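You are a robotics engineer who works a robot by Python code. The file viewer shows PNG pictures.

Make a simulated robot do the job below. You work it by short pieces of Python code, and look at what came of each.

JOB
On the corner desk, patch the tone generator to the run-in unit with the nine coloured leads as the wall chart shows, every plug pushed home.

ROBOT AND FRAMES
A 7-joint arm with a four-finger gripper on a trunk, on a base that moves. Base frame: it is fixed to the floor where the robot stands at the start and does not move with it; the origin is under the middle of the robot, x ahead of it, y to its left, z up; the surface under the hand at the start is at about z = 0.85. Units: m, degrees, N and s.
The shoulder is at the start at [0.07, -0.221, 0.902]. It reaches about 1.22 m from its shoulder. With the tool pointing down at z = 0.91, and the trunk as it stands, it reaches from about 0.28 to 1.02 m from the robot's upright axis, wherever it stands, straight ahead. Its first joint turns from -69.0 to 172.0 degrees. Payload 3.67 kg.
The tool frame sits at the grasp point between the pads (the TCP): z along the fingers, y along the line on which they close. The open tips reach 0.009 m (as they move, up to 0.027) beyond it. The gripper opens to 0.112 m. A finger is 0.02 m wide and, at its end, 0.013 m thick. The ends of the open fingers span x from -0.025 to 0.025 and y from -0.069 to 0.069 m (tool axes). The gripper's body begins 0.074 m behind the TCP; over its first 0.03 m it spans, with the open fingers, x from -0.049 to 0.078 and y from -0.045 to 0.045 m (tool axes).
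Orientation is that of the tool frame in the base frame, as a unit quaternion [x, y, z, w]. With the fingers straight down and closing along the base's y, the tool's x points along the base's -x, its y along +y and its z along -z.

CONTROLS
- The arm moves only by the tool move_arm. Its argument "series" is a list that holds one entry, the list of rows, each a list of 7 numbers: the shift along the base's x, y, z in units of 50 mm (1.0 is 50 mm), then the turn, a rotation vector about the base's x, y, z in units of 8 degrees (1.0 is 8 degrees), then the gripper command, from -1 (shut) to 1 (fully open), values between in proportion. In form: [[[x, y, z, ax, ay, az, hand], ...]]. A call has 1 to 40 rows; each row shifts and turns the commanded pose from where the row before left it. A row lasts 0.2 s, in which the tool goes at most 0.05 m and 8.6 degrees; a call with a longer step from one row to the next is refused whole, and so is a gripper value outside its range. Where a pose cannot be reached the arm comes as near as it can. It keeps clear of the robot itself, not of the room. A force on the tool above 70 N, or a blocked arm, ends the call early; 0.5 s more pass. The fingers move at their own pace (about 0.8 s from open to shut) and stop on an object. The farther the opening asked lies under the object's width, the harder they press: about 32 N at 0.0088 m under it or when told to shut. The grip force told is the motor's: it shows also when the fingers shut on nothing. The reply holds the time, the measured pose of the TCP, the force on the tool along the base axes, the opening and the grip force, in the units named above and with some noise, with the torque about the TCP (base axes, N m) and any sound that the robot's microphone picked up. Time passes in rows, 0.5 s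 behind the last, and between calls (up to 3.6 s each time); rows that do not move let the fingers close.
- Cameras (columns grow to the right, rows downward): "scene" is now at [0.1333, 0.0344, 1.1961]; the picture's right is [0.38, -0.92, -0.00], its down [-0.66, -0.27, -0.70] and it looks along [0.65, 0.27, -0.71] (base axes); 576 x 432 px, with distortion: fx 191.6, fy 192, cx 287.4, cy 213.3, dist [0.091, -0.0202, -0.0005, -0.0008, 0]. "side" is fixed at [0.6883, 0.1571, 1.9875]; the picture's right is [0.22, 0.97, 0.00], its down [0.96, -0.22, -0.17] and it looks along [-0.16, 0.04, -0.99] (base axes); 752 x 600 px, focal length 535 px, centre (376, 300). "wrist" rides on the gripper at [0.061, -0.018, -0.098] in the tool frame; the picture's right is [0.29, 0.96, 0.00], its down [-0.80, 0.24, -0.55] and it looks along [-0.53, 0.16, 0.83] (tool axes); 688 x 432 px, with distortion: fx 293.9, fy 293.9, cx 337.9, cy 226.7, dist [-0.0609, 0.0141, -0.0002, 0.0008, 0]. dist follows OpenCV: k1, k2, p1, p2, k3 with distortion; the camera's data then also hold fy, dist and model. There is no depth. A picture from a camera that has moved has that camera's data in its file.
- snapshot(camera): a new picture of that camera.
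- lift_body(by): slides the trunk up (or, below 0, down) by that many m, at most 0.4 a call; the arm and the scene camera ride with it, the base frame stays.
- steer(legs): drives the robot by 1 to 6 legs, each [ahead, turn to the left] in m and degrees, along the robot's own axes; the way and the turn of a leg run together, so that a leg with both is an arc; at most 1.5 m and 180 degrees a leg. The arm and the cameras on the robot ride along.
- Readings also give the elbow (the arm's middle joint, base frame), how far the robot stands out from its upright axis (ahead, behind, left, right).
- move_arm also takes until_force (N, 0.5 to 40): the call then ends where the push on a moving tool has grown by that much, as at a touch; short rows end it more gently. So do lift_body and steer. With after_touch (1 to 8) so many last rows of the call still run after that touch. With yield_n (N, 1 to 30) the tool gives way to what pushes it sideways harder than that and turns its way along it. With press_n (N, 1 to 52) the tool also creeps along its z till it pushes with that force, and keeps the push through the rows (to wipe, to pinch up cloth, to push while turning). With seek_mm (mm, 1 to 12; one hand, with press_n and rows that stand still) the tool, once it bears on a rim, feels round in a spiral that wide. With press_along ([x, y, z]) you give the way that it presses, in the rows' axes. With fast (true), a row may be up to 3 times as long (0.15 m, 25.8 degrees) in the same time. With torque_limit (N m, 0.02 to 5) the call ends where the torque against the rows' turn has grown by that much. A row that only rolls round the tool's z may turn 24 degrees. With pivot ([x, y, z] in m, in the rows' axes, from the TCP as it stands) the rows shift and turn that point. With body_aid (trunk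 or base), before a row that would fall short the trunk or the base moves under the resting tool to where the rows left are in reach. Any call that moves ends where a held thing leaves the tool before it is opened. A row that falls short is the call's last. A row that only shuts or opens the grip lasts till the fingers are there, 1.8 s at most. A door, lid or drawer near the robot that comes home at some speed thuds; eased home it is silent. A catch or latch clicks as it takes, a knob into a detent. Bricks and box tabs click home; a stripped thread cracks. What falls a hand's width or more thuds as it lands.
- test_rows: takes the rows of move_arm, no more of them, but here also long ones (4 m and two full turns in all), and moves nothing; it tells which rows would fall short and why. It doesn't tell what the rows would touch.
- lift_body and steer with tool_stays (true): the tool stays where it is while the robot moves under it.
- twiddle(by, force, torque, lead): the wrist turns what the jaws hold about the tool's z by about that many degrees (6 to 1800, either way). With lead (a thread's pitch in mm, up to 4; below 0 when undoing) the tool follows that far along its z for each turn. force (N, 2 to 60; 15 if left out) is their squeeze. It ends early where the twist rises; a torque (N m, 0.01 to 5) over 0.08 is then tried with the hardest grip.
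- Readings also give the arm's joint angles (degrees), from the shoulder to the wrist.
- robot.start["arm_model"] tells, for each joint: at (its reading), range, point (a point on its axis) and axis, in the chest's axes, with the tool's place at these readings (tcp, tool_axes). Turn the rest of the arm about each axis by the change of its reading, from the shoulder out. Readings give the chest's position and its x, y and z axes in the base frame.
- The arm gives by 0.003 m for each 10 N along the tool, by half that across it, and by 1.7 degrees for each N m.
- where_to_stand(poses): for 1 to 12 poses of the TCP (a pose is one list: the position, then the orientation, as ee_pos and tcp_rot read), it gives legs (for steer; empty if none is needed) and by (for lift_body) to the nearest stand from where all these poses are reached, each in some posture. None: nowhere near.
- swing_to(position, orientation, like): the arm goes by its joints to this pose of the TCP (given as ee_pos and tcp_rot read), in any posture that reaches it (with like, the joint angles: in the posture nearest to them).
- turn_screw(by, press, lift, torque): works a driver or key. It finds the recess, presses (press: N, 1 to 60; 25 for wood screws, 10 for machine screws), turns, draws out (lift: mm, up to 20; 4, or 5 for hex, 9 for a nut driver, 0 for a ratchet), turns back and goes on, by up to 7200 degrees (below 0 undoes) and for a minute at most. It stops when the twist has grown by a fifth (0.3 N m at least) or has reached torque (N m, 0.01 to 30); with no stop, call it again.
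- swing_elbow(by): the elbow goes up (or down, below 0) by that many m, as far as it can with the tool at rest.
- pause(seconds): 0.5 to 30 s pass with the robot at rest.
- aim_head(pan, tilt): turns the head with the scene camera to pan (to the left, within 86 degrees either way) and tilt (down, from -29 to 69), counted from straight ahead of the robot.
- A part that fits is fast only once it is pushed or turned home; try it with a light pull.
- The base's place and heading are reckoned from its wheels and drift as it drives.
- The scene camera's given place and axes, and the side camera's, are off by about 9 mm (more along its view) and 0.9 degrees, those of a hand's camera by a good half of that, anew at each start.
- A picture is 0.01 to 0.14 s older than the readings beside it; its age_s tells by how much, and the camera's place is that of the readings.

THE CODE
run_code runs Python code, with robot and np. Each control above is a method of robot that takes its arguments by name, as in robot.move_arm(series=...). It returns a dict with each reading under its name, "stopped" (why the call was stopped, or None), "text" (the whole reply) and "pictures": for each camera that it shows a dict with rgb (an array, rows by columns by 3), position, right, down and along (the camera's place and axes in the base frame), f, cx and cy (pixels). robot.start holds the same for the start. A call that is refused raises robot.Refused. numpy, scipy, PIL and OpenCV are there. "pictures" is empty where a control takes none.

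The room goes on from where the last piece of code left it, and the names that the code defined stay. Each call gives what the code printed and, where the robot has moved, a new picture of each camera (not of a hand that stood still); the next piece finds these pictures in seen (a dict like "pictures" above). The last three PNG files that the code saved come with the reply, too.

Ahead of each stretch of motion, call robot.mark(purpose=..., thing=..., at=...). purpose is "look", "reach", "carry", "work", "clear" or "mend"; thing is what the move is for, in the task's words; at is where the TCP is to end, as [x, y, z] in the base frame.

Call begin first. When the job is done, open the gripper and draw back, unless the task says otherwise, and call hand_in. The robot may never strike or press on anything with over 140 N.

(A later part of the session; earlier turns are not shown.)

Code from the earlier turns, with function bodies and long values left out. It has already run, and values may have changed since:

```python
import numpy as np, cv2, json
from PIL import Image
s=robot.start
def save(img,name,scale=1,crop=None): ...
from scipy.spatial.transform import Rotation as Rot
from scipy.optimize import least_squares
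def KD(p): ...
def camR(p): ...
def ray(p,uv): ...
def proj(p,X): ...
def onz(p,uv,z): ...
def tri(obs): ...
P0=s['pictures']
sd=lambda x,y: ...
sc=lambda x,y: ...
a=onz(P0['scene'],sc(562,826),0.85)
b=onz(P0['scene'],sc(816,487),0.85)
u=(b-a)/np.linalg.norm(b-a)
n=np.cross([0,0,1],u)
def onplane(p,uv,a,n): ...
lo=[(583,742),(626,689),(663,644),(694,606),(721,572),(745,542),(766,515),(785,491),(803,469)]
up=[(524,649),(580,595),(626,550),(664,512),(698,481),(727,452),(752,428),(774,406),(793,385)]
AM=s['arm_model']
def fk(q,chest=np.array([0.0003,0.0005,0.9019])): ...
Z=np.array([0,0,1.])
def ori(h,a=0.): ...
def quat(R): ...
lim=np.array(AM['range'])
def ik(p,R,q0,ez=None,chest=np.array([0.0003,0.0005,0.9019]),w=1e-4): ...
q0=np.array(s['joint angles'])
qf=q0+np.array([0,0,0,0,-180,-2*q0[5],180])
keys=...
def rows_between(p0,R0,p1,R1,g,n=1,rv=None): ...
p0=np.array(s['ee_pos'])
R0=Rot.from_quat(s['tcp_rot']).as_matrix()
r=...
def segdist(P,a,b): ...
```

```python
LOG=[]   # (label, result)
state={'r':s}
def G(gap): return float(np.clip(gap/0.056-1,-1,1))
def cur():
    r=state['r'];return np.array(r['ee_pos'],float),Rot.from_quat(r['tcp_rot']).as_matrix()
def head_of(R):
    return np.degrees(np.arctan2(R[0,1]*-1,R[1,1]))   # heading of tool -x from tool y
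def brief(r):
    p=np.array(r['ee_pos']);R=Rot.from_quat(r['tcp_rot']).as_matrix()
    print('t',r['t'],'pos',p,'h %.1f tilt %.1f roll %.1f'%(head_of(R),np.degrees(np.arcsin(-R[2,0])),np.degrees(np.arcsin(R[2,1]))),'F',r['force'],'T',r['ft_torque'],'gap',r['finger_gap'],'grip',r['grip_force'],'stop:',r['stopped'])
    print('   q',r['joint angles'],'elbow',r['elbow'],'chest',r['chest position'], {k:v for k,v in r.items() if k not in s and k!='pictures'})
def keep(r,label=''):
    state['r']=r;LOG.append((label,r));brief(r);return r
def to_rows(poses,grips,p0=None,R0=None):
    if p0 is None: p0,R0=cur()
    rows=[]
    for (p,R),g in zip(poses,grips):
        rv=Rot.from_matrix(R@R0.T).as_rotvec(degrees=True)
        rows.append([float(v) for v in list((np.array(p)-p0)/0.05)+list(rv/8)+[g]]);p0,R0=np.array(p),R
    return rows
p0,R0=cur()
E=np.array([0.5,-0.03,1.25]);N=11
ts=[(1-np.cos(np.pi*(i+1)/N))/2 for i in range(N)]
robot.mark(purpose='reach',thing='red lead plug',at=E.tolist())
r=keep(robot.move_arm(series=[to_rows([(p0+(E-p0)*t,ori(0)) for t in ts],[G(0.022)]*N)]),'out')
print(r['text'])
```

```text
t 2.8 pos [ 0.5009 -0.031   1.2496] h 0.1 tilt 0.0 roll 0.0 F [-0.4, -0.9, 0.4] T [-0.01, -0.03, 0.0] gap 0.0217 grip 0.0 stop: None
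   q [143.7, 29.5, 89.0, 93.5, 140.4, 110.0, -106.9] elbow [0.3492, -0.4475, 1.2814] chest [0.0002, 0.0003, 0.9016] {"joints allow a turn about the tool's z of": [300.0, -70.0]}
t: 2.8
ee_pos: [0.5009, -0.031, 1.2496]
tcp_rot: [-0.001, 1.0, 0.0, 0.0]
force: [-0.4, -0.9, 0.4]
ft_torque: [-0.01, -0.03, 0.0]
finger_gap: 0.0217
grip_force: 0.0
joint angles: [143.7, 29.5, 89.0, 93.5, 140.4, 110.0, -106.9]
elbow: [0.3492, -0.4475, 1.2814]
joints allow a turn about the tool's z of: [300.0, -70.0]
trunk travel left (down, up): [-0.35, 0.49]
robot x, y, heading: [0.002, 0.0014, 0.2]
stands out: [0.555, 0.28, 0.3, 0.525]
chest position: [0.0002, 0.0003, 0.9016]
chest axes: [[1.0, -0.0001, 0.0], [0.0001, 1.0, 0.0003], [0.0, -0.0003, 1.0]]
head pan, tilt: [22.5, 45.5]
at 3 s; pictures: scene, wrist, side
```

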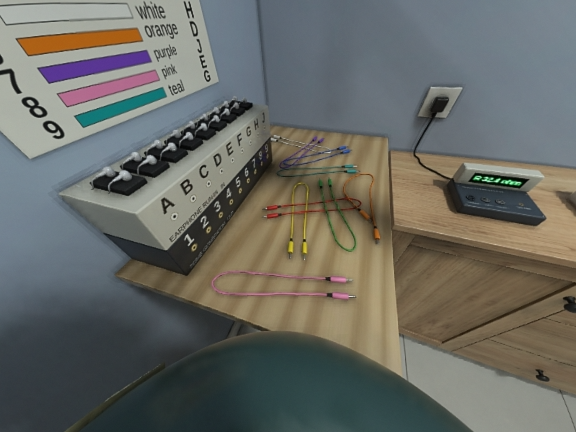

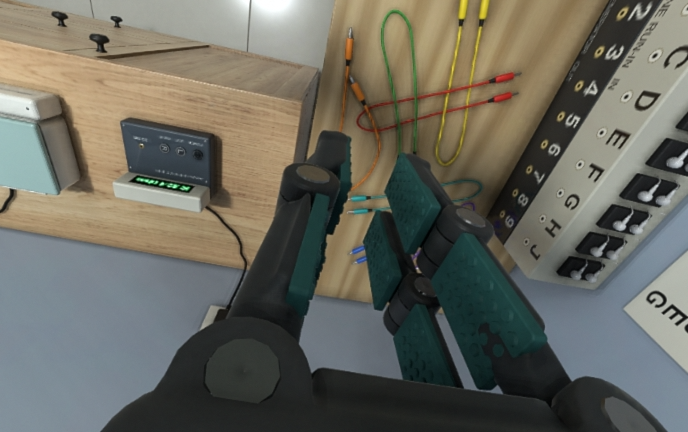

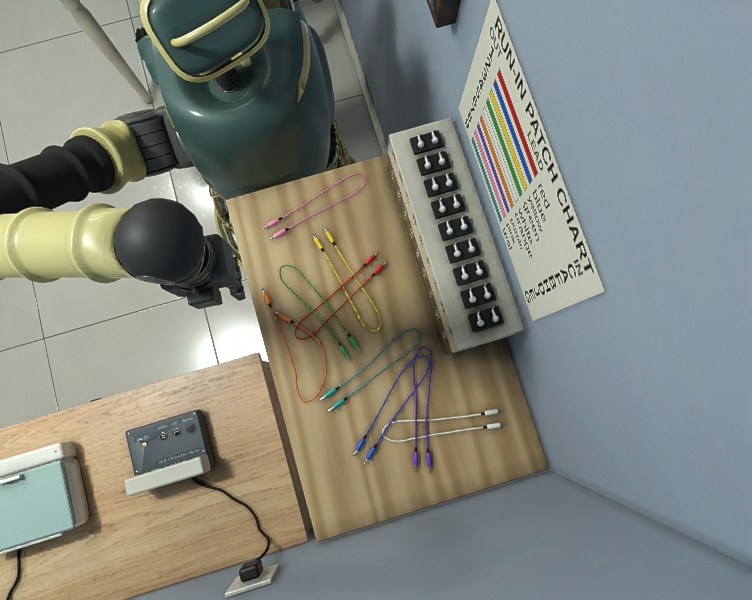

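```python
VIEWS={'start':(s,P0),'out':(state['r'],state['r']['pictures'])}
print(state['r']['pictures'].keys(), seen.keys())
E=np.array([0.44,0.09,1.07])
qe,e2,el2=ik(E,ori(105),[133,10,78,119,-52,-69,-18],1.28);print(qe)
robot.mark(purpose='reach',thing='red lead plug',at=E.tolist())
try:
    r=keep(robot.swing_to(position=E.tolist(),orientation=quat(ori(105)),like=qe.tolist()),'swing')
    print(r['text'])
except robot.Refused as e: print('refused',e)
```

```text
dict_keys([]) dict_keys(['scene', 'wrist', 'side'])
[140.2584  22.7566  85.8872 111.9954 -41.2418 -88.1011 -18.378 ]
t 9.5 pos [0.4401 0.0894 1.0711] h 105.1 tilt 0.1 roll 0.2 F [-0.4, 1.0, 0.1] T [-0.01, -0.03, 0.0] gap 0.0217 grip 0.1 stop: None
   q [139.9, 22.8, 86.1, 111.9, -41.2, -88.3, -18.4] elbow [0.3908, -0.3897, 1.2774] chest [0.0002, 0.0004, 0.902] {}
t: 9.5
ee_pos: [0.4401, 0.0894, 1.0711]
tcp_rot: [0.794, -0.608, -0.002, 0.001]
force: [-0.4, 1.0, 0.1]
ft_torque: [-0.01, -0.03, 0.0]
finger_gap: 0.0217
grip_force: 0.1
joint angles: [139.9, 22.8, 86.1, 111.9, -41.2, -88.3, -18.4]
elbow: [0.3908, -0.3897, 1.2774]
trunk travel left (down, up): [-0.35, 0.49]
robot x, y, heading: [0.002, 0.0014, 0.2]
stands out: [0.5, 0.28, 0.3, 0.461]
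chest position: [0.0002, 0.0004, 0.902]
chest axes: [[1.0, 0.0, 0.0001], [0.0, 1.0, 0.0003], [-0.0001, -0.0003, 1.0]]
head pan, tilt: [22.5, 45.5]
at 10 s; pictures: scene, wrist, side
```

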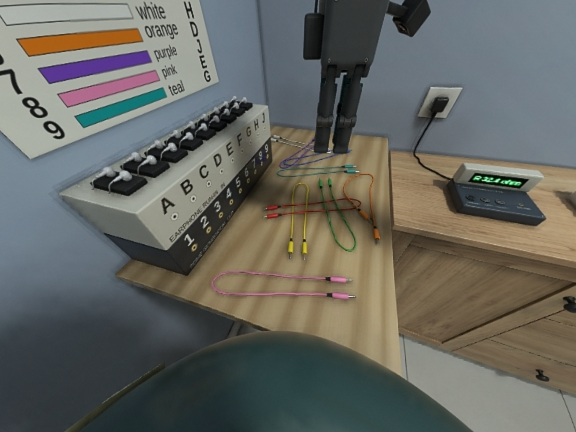

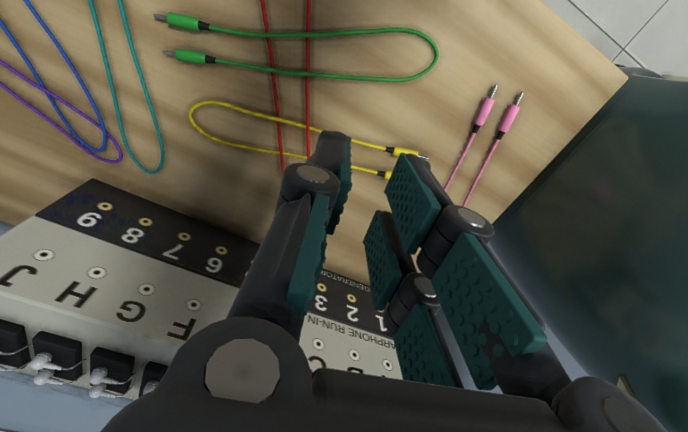

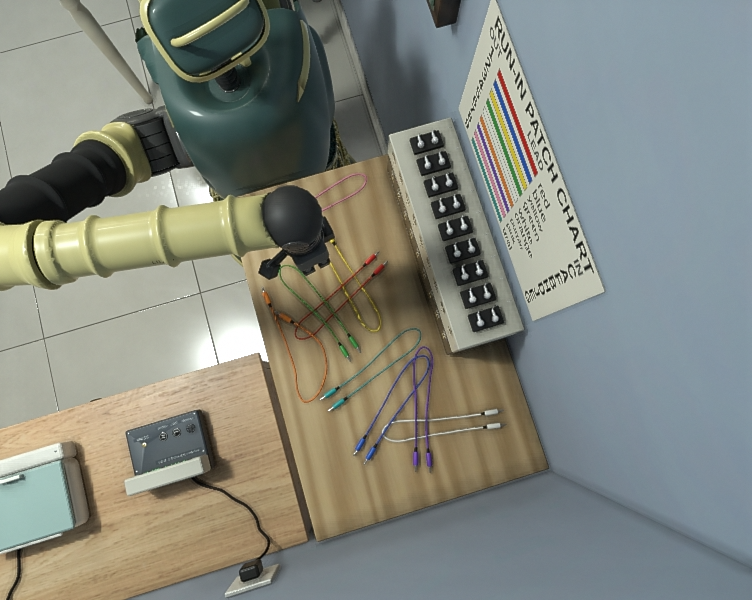

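```python
import os,copy
VIEWS.pop('out')
def store(name):
    VIEWS[name]=(state['r'],dict(seen))
store('swing')
print(os.listdir('.'))
save(seen['wrist']['rgb'],'a.png',3,(0,160,420,432))
save(seen['wrist']['rgb'],'b.png',3,(130,0,560,300))
save(seen['scene']['rgb'],'c.png',6,(280,0,450,170))
w=seen['wrist'];p,R=cur()
print(R.T@(w['position']-p), R.T@camR(w))
w=P0['wrist'];p,R=np.array(s['ee_pos']),Rot.from_quat(s['tcp_rot']).as_matrix()
print(R.T@(w['position']-p), R.T@camR(w))
```

```text
['now.json', '.link', '.new', 'a.png', '.mark', 'c.png', '.shown', 'printed.txt', 'pics', 'b.png']
[ 0.0626 -0.0192 -0.096 ] [[ 0.2877 -0.7964 -0.532 ]
 [ 0.9577  0.2388  0.1604]
 [-0.0007 -0.5557  0.8314]]
[ 0.0614 -0.0189 -0.0961] [[ 0.2854 -0.798  -0.5307]
 [ 0.9584  0.2377  0.1579]
 [ 0.0002 -0.5537  0.8327]]
at 10 s; pictures: a.png, b.png, c.png
```

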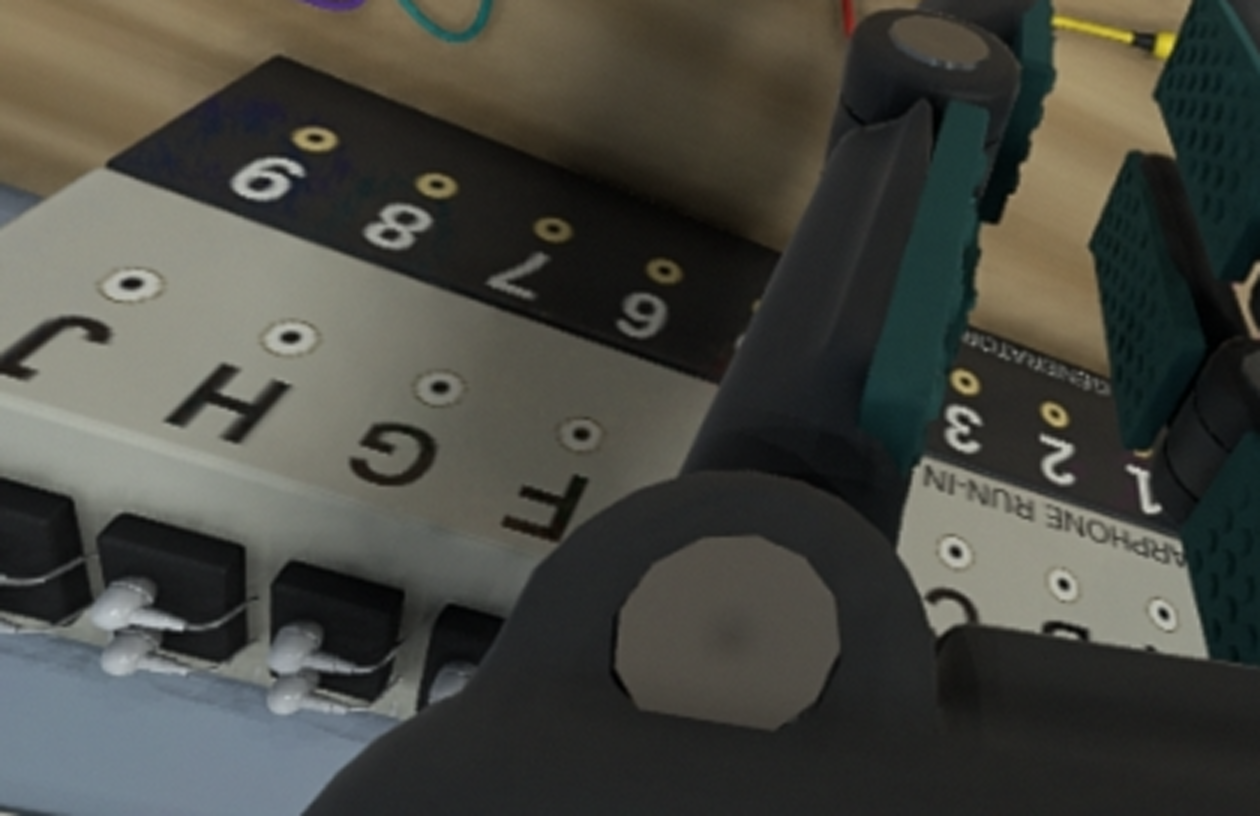

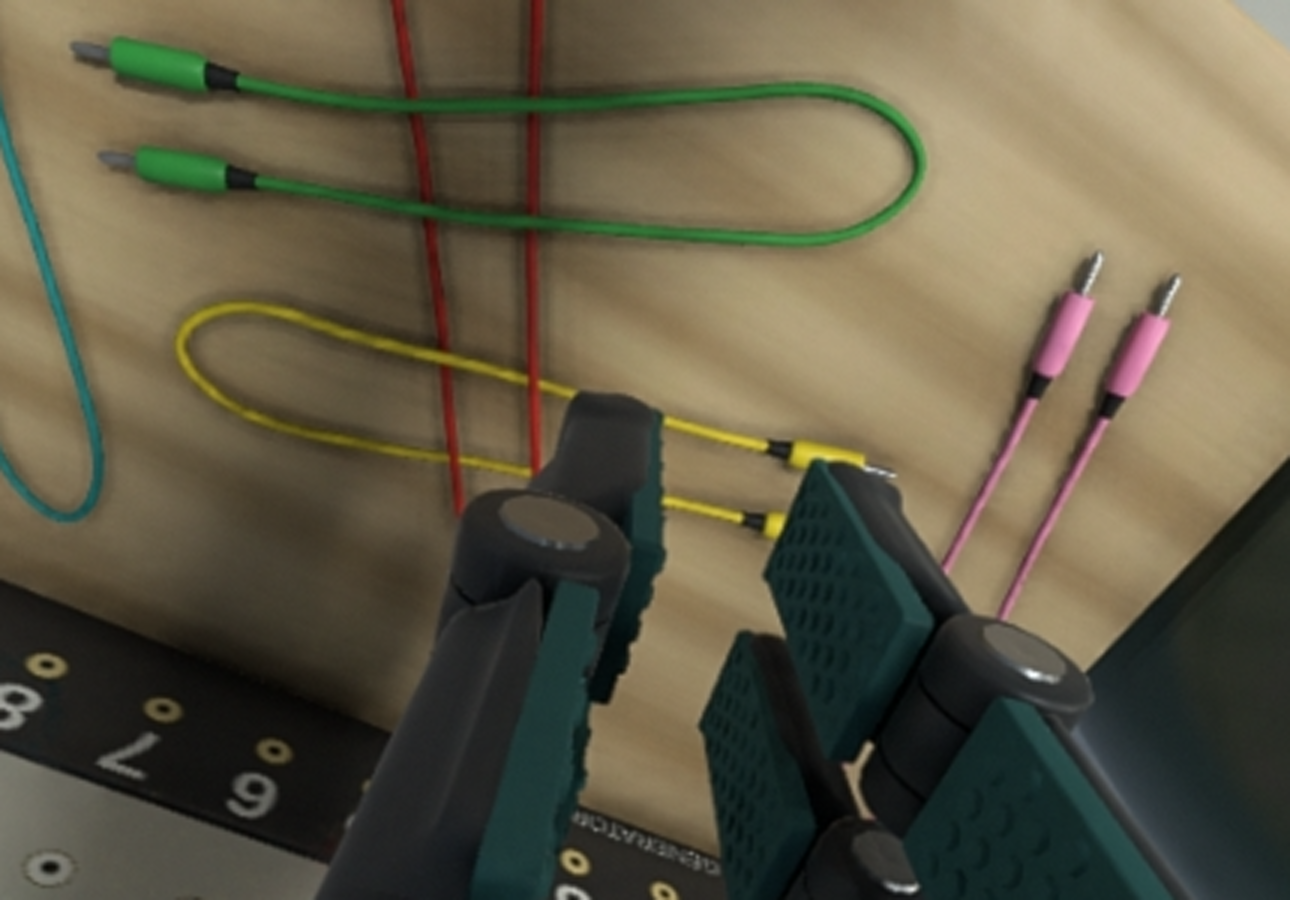

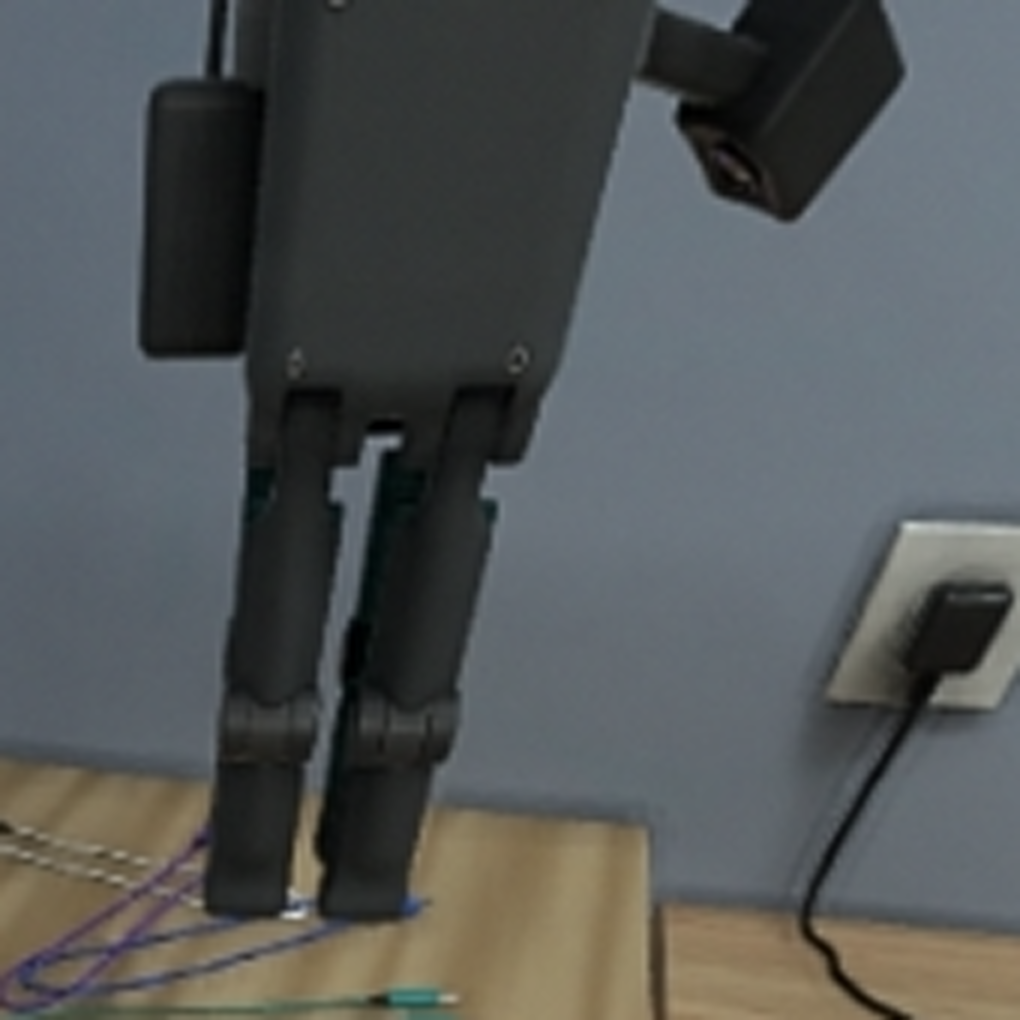

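```python
print(sorted(os.listdir('pics')))
for i in range(4):
    x=robot.snapshot(camera='wrist')
    if i==0: print(x.keys())
    w=x['pictures']['wrist'];print(w['position'],w['right'],w['along'],x.get('ee_pos'),x.get('t'))
```

```text
['000_scene.json', '000_scene.png', '000_side.json', '000_side.png', '000_wrist.json', '000_wrist.png', '001_scene.json', '001_scene.png', '001_side.json', '001_side.png', '001_wrist.json', '001_wrist.png', '003_scene.json', '003_scene.png', '003_side.json', '003_side.png', '003_wrist.json', '003_wrist.png', '005_scene.json', '005_scene.png', '005_side.json', '005_side.png', '005_wrist.json', '005_wrist.png', '007_scene.json', '007_scene.png', '007_side.json', '007_side.png', '007_wrist.json', '007_wrist.png', '009_scene.json', '009_scene.png', '009_side.json', '009_side.png', '009_wrist.json', '009_wrist.png']
dict_keys(['stopped', 'text', 'taken', 'pictures'])
[0.4754 0.0339 1.1669] [-0.8496 -0.5275  0.0039] [-0.2972  0.4725 -0.8297] None None
[0.4754 0.0339 1.1669] [-0.8496 -0.5275  0.0039] [-0.2972  0.4725 -0.8297] None None
[0.4754 0.0339 1.1669] [-0.8496 -0.5275  0.0039] [-0.2972  0.4725 -0.8297] None None
[0.4754 0.0339 1.1669] [-0.8496 -0.5275  0.0039] [-0.2972  0.4725 -0.8297] None None
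at 10 s; pictures: none, as the robot has not moved
```

```python
def loadpic(n):
    j=json.load(open(f'pics/{n}.json'));return j,np.array(Image.open(f'pics/{n}.png').convert('RGB'))
for n in ['005_wrist','007_wrist','009_wrist']: print(loadpic(n)[0])
save(loadpic('007_wrist')[1],'a.png',3,(320,0,688,300))
```

```text
{'position': [0.366, 0.2599, 1.3655], 'right': [-0.2873, 0.9578, -0.0002], 'down': [0.7975, 0.2393, 0.5537], 'along': [0.5304, 0.1589, -0.8327], 'f': 293.9, 'cx': 337.9, 'cy': 226.7, 'fy': 293.9, 'dist': [-0.0609, 0.0141, -0.0002, 0.0008, 0], 'model': 'radial', 'age_s': 0.115}
{'position': [0.44, -0.0495, 1.3461], 'right': [-0.2894, 0.9573, 0.0006], 'down': [0.7977, 0.2409, 0.5527], 'along': [0.529, 0.1605, -0.8334], 'f': 293.9, 'cx': 337.9, 'cy': 226.7, 'fy': 293.9, 'dist': [-0.0609, 0.0141, -0.0002, 0.0008, 0], 'model': 'radial', 'age_s': 0.111}
{'position': [0.4754, 0.0339, 1.1669], 'right': [-0.8496, -0.5275, 0.0039], 'down': [-0.4357, 0.7061, 0.5582], 'along': [-0.2972, 0.4725, -0.8297], 'f': 293.9, 'cx': 337.9, 'cy': 226.7, 'fy': 293.9, 'dist': [-0.0609, 0.0141, -0.0002, 0.0008, 0], 'model': 'radial', 'age_s': 0.136}
at 10 s; pictures: a.png
```

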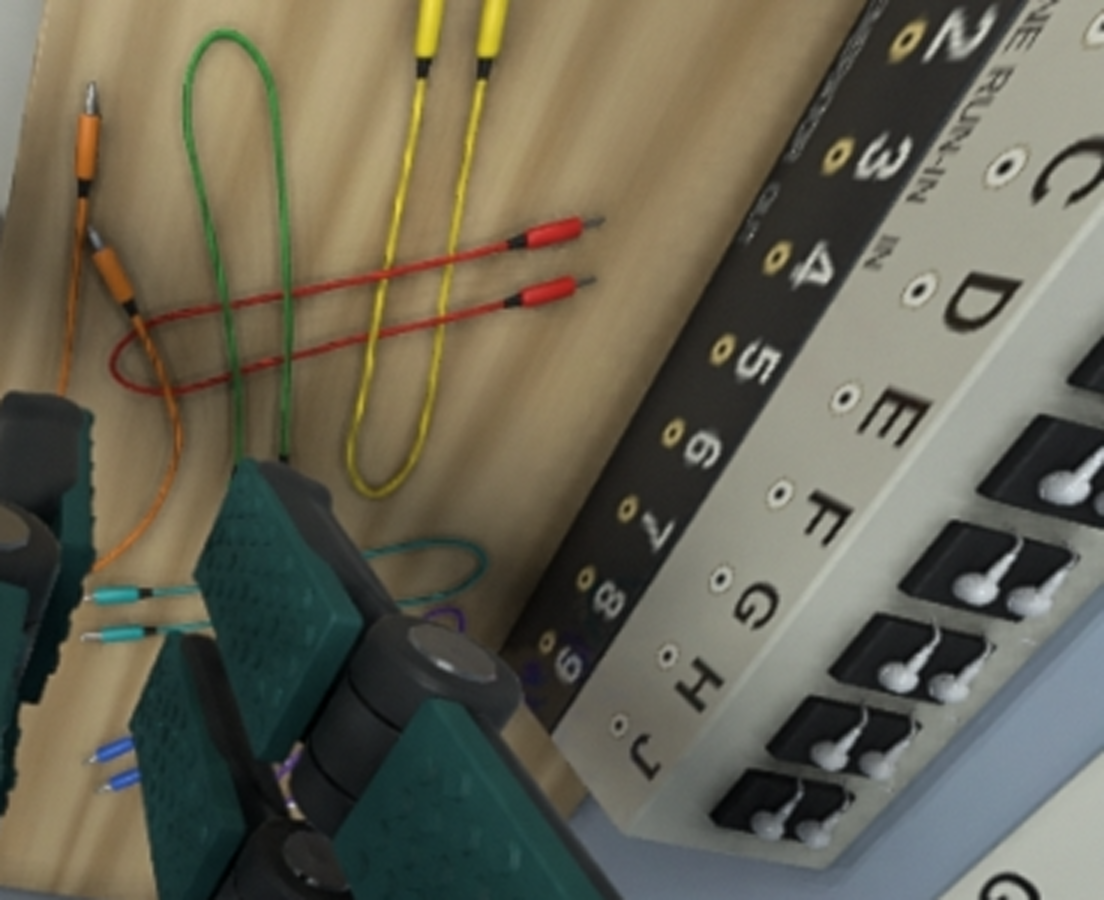

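```python
def getpic(n):
    j,rgb=loadpic(n);d={k:(np.array(v) if isinstance(v,list) else v) for k,v in j.items()};d['rgb']=rgb;return d
PICS={'w0':P0['wrist'],'w1':getpic('007_wrist'),'w2':VIEWS['swing'][1]['wrist'],'sc':P0['scene'],'sd':VIEWS['swing'][1]['side']}
KIND={'w0':'wrist','w1':'wrist','w2':'wrist','sc':'scene','sd':'side'}
def unz(x,y,x0,y0,k): return np.array([x0+(x+.5)/k-.5,y0+(y+.5)/k-.5])
def ringc(img,uv,rad=2.0):
    g=cv2.cvtColor(img,cv2.COLOR_RGB2GRAY).astype(np.float32);k=8;h=int(rad*2+3)
    c=np.array(uv,float)
    for it in range(3):
        M=np.array([[1/k,0,c[0]-h],[0,1/k,c[1]-h]])
        P=cv2.warpAffine(g,M,(2*h*k+1,2*h*k+1),flags=cv2.INTER_CUBIC|cv2.WARP_INVERSE_MAP)
        yy,xx=np.mgrid[:P.shape[0],:P.shape[1]];dx=(xx-h*k)/k;dy=(yy-h*k)/k;rr=np.hypot(dx,dy)
        m=rr<rad;lo_=P[m].min();hi_=np.percentile(P[rr<rad*1.8],85)
        w=np.clip((lo_+hi_)/2-P,0,None)*m
        if w.sum()<=0: break
        c=c+np.array([(w*dx).sum(),(w*dy).sum()])/w.sum()
    return c
NAMES=list('123456789')+list('ABCDEFGHJ')
OBS=[]  # (pic, name, uv, sigma)
for nme,q in {'2':(906,40),'3':(837,155),'4':(777,257),'5':(721,349),'6':(672,433),'7':(627,508),'8':(586,579),'9':(548,643),'C':(1005,165),'D':(919,289),'E':(846,398),'F':(779,493),'G':(721,578),'H':(667,655),'J':(619,724)}.items():
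    g=unz(*q,320,0,3);c=ringc(PICS['w1']['rgb'],g,1.8);OBS.append(('w1',nme,c if np.linalg.norm(c-g)<1 else g,0.3))
for nme,q in {'9':(314,138),'8':(436,185),'7':(552,229),'6':(664,270),'3':(965,381),'2':(1054,414),'J':(131,284),'H':(289,337),'G':(440,387),'F':(581,434),'C':(956,551),'B':(1063,583),'A':(1163,613)}.items():
    g=unz(*q,0,160,3);c=ringc(PICS['w2']['rgb'],g,2.5);OBS.append(('w2',nme,c if np.linalg.norm(c-g)<1 else g,0.3))
for nme,q in zip(NAMES,lo+up): OBS.append(('sc',nme,np.array(sc(*q)),0.4))
def blobc(img,uv,rad):
    # centroid of the barrel-coloured blob round uv
    lab=cv2.cvtColor(img,cv2.COLOR_RGB2LAB).astype(np.float32);k=4;h=int(rad)
    M=np.array([[1/k,0,uv[0]-h],[0,1/k,uv[1]-h]])
    P=cv2.warpAffine(lab,M,(2*h*k+1,2*h*k+1),flags=cv2.INTER_LINEAR|cv2.WARP_INVERSE_MAP)
    c0=P[h*k-3:h*k+4,h*k-3:h*k+4,1:].mean((0,1));bg=np.median(P[...,1:].reshape(-1,2),0)
    t=((P[...,1:]-bg)@(c0-bg))/((c0-bg)@(c0-bg))
    m=(t>0.5).astype(np.uint8)
    dt=cv2.distanceTransform(m,cv2.DIST_L2,5);r0=dt[h*k-4:h*k+5,h*k-4:h*k+5].max()
    ks=int(r0*1.2)|1
    m=cv2.morphologyEx(m,cv2.MORPH_OPEN,cv2.getStructuringElement(cv2.MORPH_ELLIPSE,(ks,ks)))
    n_,L=cv2.connectedComponents(m);l=L[h*k,h*k]
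    if l==0: return np.array(uv,float)
    yy,xx=np.nonzero(L==l);return np.array(uv)+np.array([xx.mean()-h*k,yy.mean()-h*k])/k
pl={'red1':{'w0':(297,61),'w1':unz(552,233,320,0,3),'sc':unz(160,636,250,125,7),'sd':sd(422,266)},
'red2':{'w0':(301,80),'w1':unz(547,292,320,0,3),'sc':unz(156,578,250,125,7),'sd':sd(448,297)},
'or1':{'w0':(138,38),'w1':unz(88,148,320,0,3),'sc':unz(887,763,250,125,7),'sd':sd(108,380)},
'or2':{'w0':(160,80),'w1':unz(113,275,320,0,3),'sc':unz(804,630,250,125,7),'sd':sd(165,443)},
'green1':{'w2':unz(158,63,130,0,3),'sc':unz(559,398,250,125,7),'sd':sd(343,544)},
'green2':{'w0':unz(578,748,120,0,5),'w2':unz(182,168,130,0,3),'sc':unz(495,406,250,125,7),'sd':sd(371,516)},
'pink1':{'w2':unz(1063,335,130,0,3),'sc':sc(1016,838),'sd':sd(150,192)},
'pink2':{'w2':unz(1138,355,130,0,3),'sc':sc(1022,888),'sd':sd(131,160)},
'teal1':{'w1':unz(116,596,320,0,3),'sc':unz(708,326,250,125,7),'sd':sd(297,671)},
'teal2':{'w1':unz(123,634,320,0,3),'sc':unz(692,289,250,125,7),'sd':sd(323,701)},
'yel1':{'sc':unz(383,858,250,125,7),'sd':sd(262,216)},'yel2':{'sc':unz(286,855,250,125,7),'sd':sd(299,198)},
'blue1':{'sc':unz(675,185,250,125,7),'sd':sd(389,826)},'blue2':{'w0':unz(492,1233,120,0,5),'sc':unz(648,159,250,125,7),'sd':sd(421,850)},
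'pur1':{'w0':unz(686,1324,120,0,5),'sc':unz(500,107,250,125,7),'sd':sd(557,865)},'pur2':{'w0':unz(741,1353,120,0,5),'sc':unz(456,93,250,125,7),'sd':sd(597,867)},
'white2':{'w0':unz(1066,1363,120,0,5),'sc':unz(188,83,250,125,7),'sd':sd(793,768)},'white1':{'sc':unz(168,104,250,125,7),'sd':sd(785,727)}}
for nme,d in pl.items():
    for k,g in d.items():
        g=np.array(g,float);c=blobc(PICS[k]['rgb'],g,24 if k=='w2' else 15) if not nme.startswith('white') else g
        if np.linalg.norm(c-g)>1.5: print('far',nme,k,c-g);c=g
        OBS.append((k,nme,c,0.5))
def fixcam(p,c,dv=None):
    R=camR(p);pos=np.array(p['position'])+R@c[:3];R=R@Rot.from_rotvec(c[3:]).as_matrix()
    if dv is not None: pos=pos+dv[:3];R=Rot.from_rotvec(dv[3:]).as_matrix()@R
    d=dict(p);d.update(position=pos,right=R[:,0],down=R[:,1],along=R[:,2]);return d
def sock(PN,name):
    x,y,h,zl,zu,pitch,du,dn=PN;i=NAMES.index(name);u=np.array([np.cos(h),np.sin(h),0]);n=np.cross(Z,u)
    X=np.array([x,y,0])+u*pitch*(i%9)
    return X+(Z*zl if i<9 else Z*zu+u*du+n*dn)
def BA(verbose=True,extra=None):
    pts=sorted({o[1] for o in OBS if o[1] not in NAMES});wv=[k for k in PICS if KIND[k]=='wrist']
    x0=np.r_[np.zeros(18),[0.2638,0.28,0.07,0.888,0.974,0.045,0,0],0.856,np.zeros(6*len(wv))]
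    for nme in pts:
        o=[o for o in OBS if o[1]==nme][0];x0=np.r_[x0,onz(PICS[o[0]],o[2],0.856)]
    def unpack(x):
        C={'wrist':x[0:6],'scene':x[6:12],'side':x[12:18]};PN=x[18:26];zp=x[26]
        dv={k:x[27+6*i:33+6*i] for i,k in enumerate(wv)};b=27+6*len(wv)
        return C,PN,zp,dv,{n_:x[b+3*i:b+3*i+3] for i,n_ in enumerate(pts)}
    def res(x,detail=False):
        C,PN,zp,dv,X=unpack(x);out=[];det=[]
        for k in PICS:
            oo=[o for o in OBS if o[0]==k]
            if not oo: continue
            cam=fixcam(PICS[k],C[KIND[k]],dv.get(k))
            e=proj(cam,np.array([sock(PN,o[1]) if o[1] in NAMES else X[o[1]] for o in oo]))-np.array([o[2] for o in oo])
            out.append((e/np.array([o[3] for o in oo])[:,None]).ravel());det.append((k,oo,e))
        if detail: return det
        out+=[C['wrist']/np.r_[[.003]*3,[.006]*3],C['scene']/np.r_[[.006]*3,[.01]*3],C['side']/np.r_[[.006,.006,.01],[.01]*3]]
        out+=[v/np.r_[[.0004]*3,[.001]*3] for v in dv.values()]
        out+=[[(X[n_][2]-zp)/0.0003 for n_ in pts if not n_.startswith('_')],[(PN[5]-0.045)/0.0001,PN[6]/0.002,PN[7]/0.002]]
        if extra: out.append(extra(C,PN,zp,X))
        return np.concatenate(out)
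    r=least_squares(res,x0,loss='soft_l1',f_scale=2,x_scale=0.001)
    C,PN,zp,dv,X=unpack(r.x);sd_=np.sqrt(np.diag(np.linalg.inv(r.jac.T@r.jac)))
    if verbose:
        for k,oo,e in res(r.x,True): print(k,'rms %.2f'%np.sqrt((e**2).mean()),[(o[1],np.round(v,1).tolist()) for o,v in zip(oo,e) if np.abs(v).max()>0.9])
        for i,k in enumerate(C): print(k,C[k][:3]*1000,np.degrees(C[k][3:]),'sd',sd_[6*i:6*i+3]*1000,np.degrees(sd_[6*i+3:6*i+6]))
        print('panel',PN,np.degrees(PN[2]),'zp',zp,'sd',sd_[18:27]*1000)
    return C,PN,zp,X,dv
CAL,PN,ZP,PX,DV=BA()
for k,v in PX.items(): print(k,v)
```

```text
far pink1 sd [ 8.7937 -2.974 ]
far pink2 sd [8.3761 4.1006]
far teal1 sc [-0.9561 -2.5397]
far teal1 sd [ 1.2153 -0.9338]
far teal2 sc [1.3437 2.7318]
far yel1 sd [8.7643 0.067 ]
far yel2 sd [-7.7922 -0.8474]
far blue1 sc [-1.9402 -1.6121]
far blue2 sc [1.8932 2.1076]
w0 rms 0.20 []
w1 rms 0.12 []
w2 rms 0.06 []
sc rms 0.24 []
sd rms 0.31 []
wrist [-7.9119 -0.5388  0.6246] [-0.3267 -0.1711 -0.0264] sd [0.6689 1.5733 2.2228] [0.0798 0.1067 0.1347]
scene [ 1.0192 -0.0165 -0.3031] [ 0.0912 -0.6871  0.5319] sd [1.6909 2.1403 2.0268] [0.1034 0.1933 0.1711]
side [  1.6967   4.1049 -11.9225] [-0.2575 -0.3367 -0.3161] sd [5.201  5.4073 3.7033] [0.2671 0.2563 0.1821]
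panel [ 0.262   0.2834  0.0739  0.8906  0.9756  0.0449 -0.      0.    ] 4.231743825931904 zp 0.8577351787212292 sd [0.8654 0.9936 3.0543 2.7915 2.7419 0.0911 0.1606 0.3352 2.8466]
blue1 [0.7995 0.0936 0.8578]
blue2 [0.8215 0.111  0.8578]
green1 [0.6042 0.1012 0.8578]
green2 [0.5897 0.1249 0.8578]
or1 [ 0.4549 -0.0384  0.8577]
or2 [ 0.5063 -0.0073  0.8577]
pink1 [0.3198 0.0168 0.8576]
pink2 [0.2927 0.0075 0.8576]
pur1 [0.8517 0.1992 0.8578]
pur2 [0.8594 0.2257 0.8578]
red1 [0.4203 0.199  0.8577]
red2 [0.4459 0.2122 0.8577]
teal1 [0.6833 0.0539 0.8577]
teal2 [0.7083 0.0673 0.8577]
white1 [0.7959 0.3753 0.8577]
white2 [0.8233 0.374  0.8577]
yel1 [0.3584 0.0943 0.8578]
yel2 [0.3504 0.1228 0.8578]
at 10 s; pictures: none, as the robot has not moved
```

```python
def toolcam(pic,r):
    p=np.array(r['ee_pos']);R=Rot.from_quat(r['tcp_rot']).as_matrix()
    return R.T@(pic['position']-p),R.T@camR(pic)
tc=[toolcam(P0['wrist'],s),toolcam(PICS['w1'],LOG[0][1]),toolcam(PICS['w2'],LOG[1][1])]
print([t[0] for t in tc])
TCp=np.mean([t[0] for t in tc],0);TCR=Rot.from_matrix([t[1] for t in tc]).mean().as_matrix()
def camtool(img=None):
    d=dict(P0['wrist']);d.update(position=TCp,right=TCR[:,0],down=TCR[:,1],along=TCR[:,2])
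    if img is not None: d['rgb']=img
    return fixcam(d,CAL['wrist'])
ct=camtool();print(ct['position'])
for q in [(813,461),(764,574),(738,632),(699,725),(662,414)]:
    print(q,onz(ct,unz(*q,130,0,3),0.026),onz(ct,unz(*q,130,0,3),0.022))
save(PICS['w2']['rgb'],'a.png',7,(300,120,460,290))
```

```text
[array([ 0.0614, -0.0189, -0.0961]), array([ 0.0609, -0.0184, -0.0965]), array([ 0.0626, -0.0192, -0.096 ])]
[ 0.0595 -0.0264 -0.0954]
(813, 461) [0.025  0.0116 0.026 ] [0.0262 0.0103 0.022 ]
(764, 574) [0.0062 0.0115 0.026 ] [0.0079 0.0102 0.022 ]
(738, 632) [-0.0047  0.0113  0.026 ] [-0.0026  0.0101  0.022 ]
(699, 725) [-0.024   0.0115  0.026 ] [-0.0213  0.0102  0.022 ]
(662, 414) [ 0.0252 -0.0112  0.026 ] [ 0.0264 -0.0117  0.022 ]
at 10 s; pictures: a.png
```

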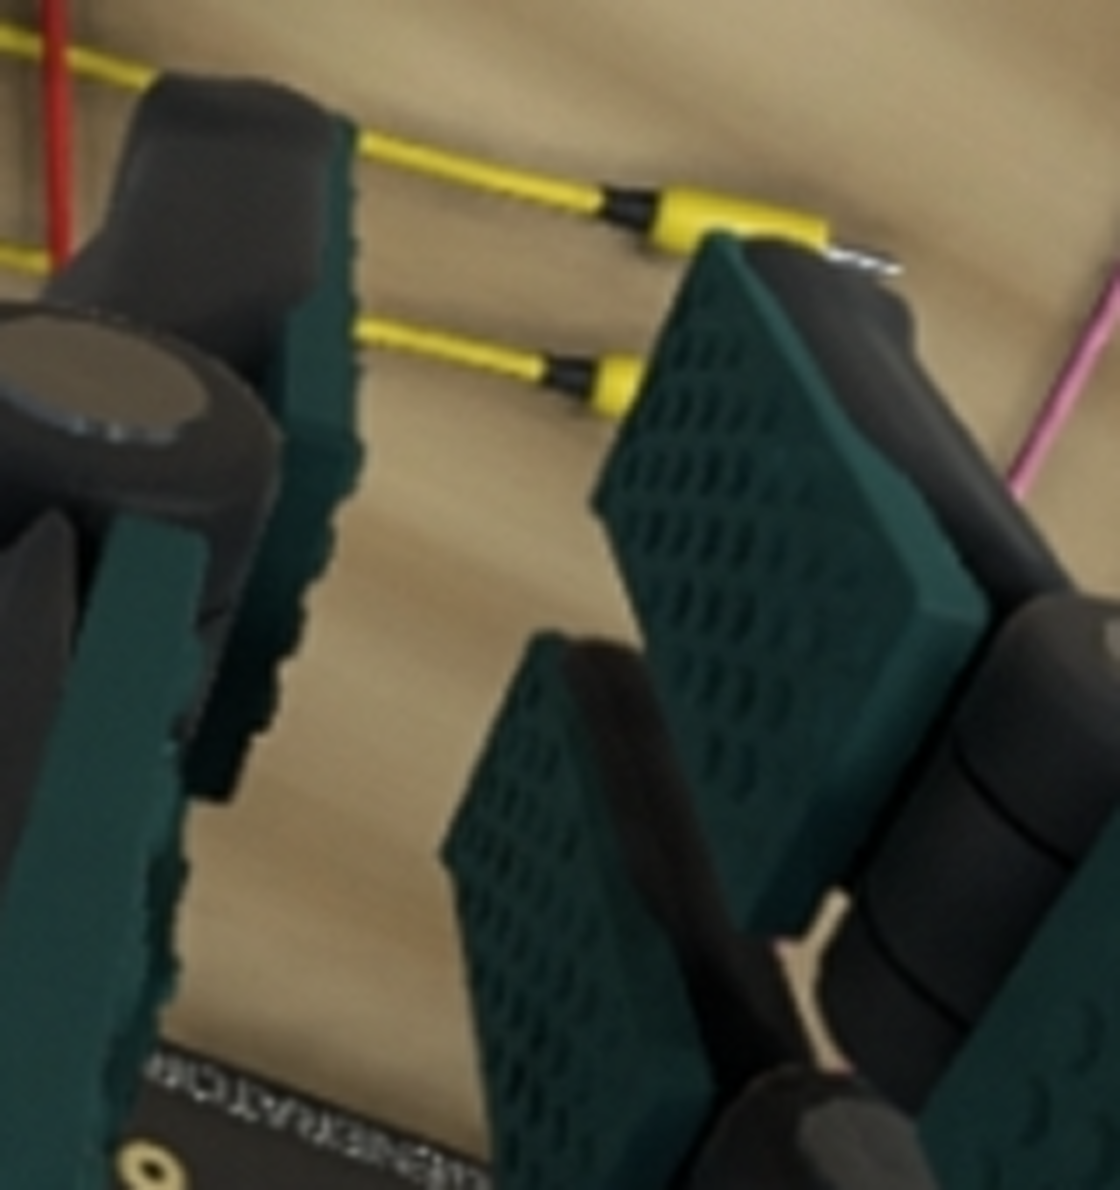

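```python
def cam(pic,kind): return fixcam(pic,CAL[kind])
c2=fixcam(PICS['w2'],CAL['wrist'],DV['w2'])
for nme,qs in {'green1':[(71,47),(111,55),(206,74),(238,80),(160,44),(155,84)],'green2':[(98,158),(137,163),(226,175),(257,180),(184,149),(180,187)],'pink1':[(1100,251),(1081,296),(1043,373),(1033,399),(1046,327),(1079,342)]}.items():
    X=onz(c2,[unz(*q,130,0,3) for q in qs],ZP);print(nme,np.linalg.norm(np.diff(X[:4],axis=0),axis=1)*1000,np.linalg.norm(X[4]-X[5])*1000)
save(PICS['w2']['rgb'],'a.png',12,(145,0,235,75))
save(PICS['w2']['rgb'],'b.png',12,(460,75,540,150))
```

```text
green1 [11.6047 27.7617  9.414 ] 10.740755545237684
green2 [12.0768 27.5762  9.6079] 11.14460510829118
pink1 [14.1749 26.3185  9.1839] 13.574761906290348
at 10 s; pictures: a.png, b.png
```

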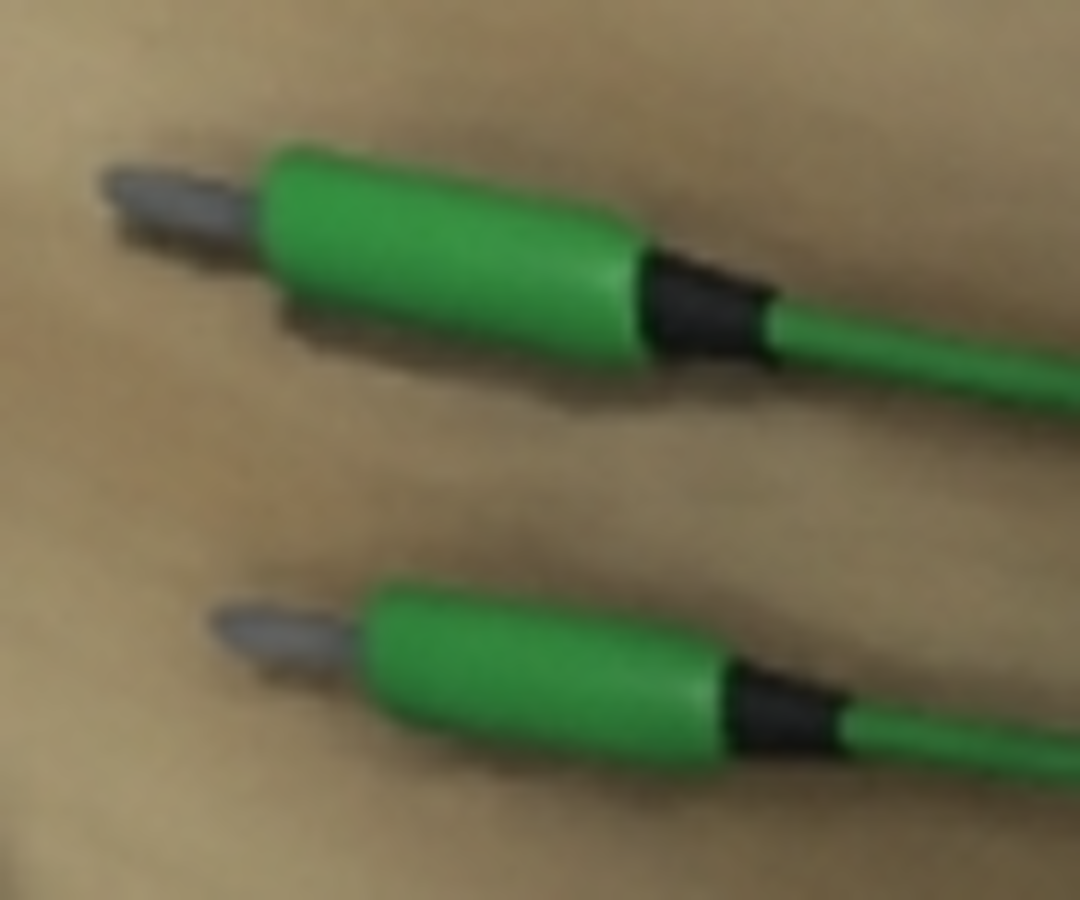

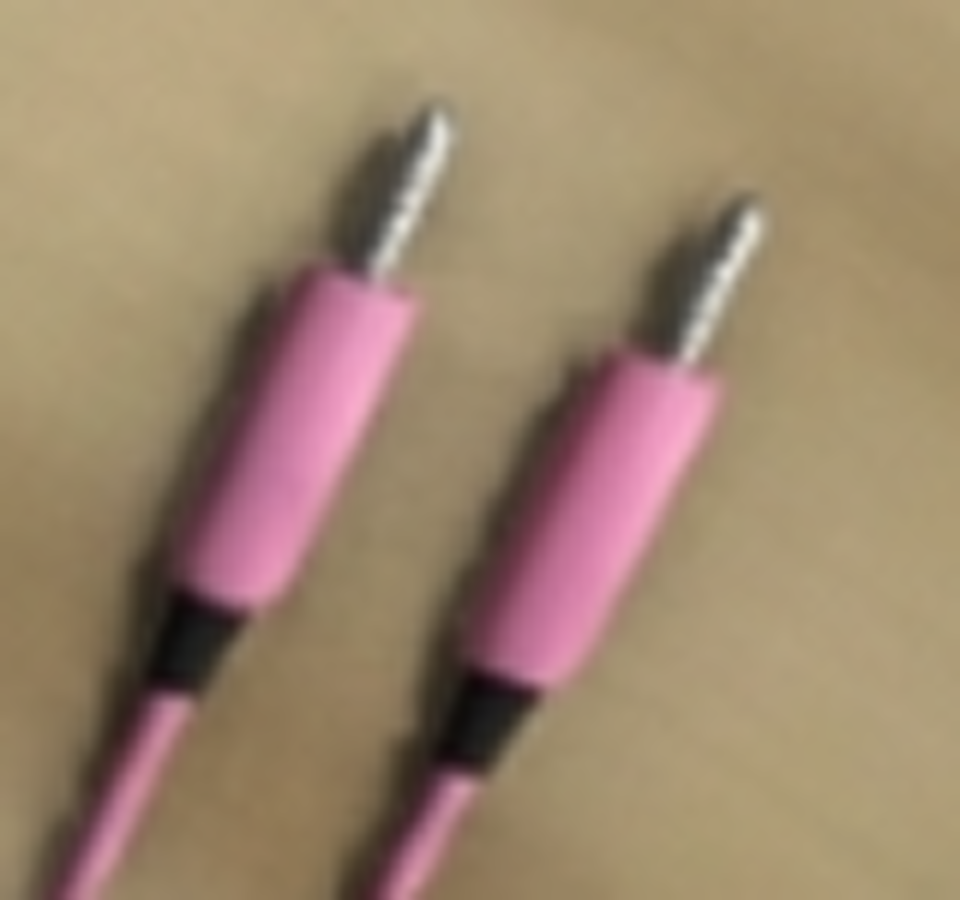

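```python
r=LOG[1][1];p=np.array(r['ee_pos']);R=Rot.from_quat(r['tcp_rot']).as_matrix()
cs=cam(VIEWS['swing'][1]['scene'],'scene')
for yy in (0.01,0.02,0.03):
    print(yy,[R.T@(onplane(cs,unz(*q,280,0,6),p+R[:,1]*yy,R[:,1])-p) for q in [(141,350),(152,88),(245,355),(208,914),(408,918)]])
ct=camtool()
im=cv2.resize(PICS['w2']['rgb'],None,fx=2,fy=2)
for x in (-0.055,-0.041,-0.025,-0.015,-0.005,0.02):
    uv=proj(ct,[x,0,0.0225]);print(x,uv);cv2.circle(im,tuple(np.round(uv*2+.5).astype(int).tolist()),3,(255,0,0),-1)
Image.fromarray(im).save('a.png')
```

```text
0.01 [array([-0.0471,  0.01  , -0.0842]), array([-0.0469,  0.01  , -0.1183]), array([-0.0264,  0.01  , -0.0833]), array([-0.0227,  0.01  ,  0.0326]), array([0.0305, 0.01  , 0.0314])]
0.02 [array([-0.0464,  0.02  , -0.0855]), array([-0.0462,  0.02  , -0.1185]), array([-0.0264,  0.02  , -0.0847]), array([-0.0228,  0.02  ,  0.0274]), array([0.0287, 0.02  , 0.0262])]
0.03 [array([-0.0457,  0.03  , -0.0868]), array([-0.0455,  0.03  , -0.1187]), array([-0.0264,  0.03  , -0.086 ]), array([-0.0229,  0.03  ,  0.0222]), array([0.0268, 0.03  , 0.0211])]
-0.055 [325.1889 283.0173]
-0.041 [332.0879 264.8557]
-0.025 [340.8614 241.749 ]
-0.015 [346.8909 225.8625]
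-0.005 [353.3909 208.73  ]
0.02 [372.0191 159.5959]
at 10 s; pictures: a.png
```

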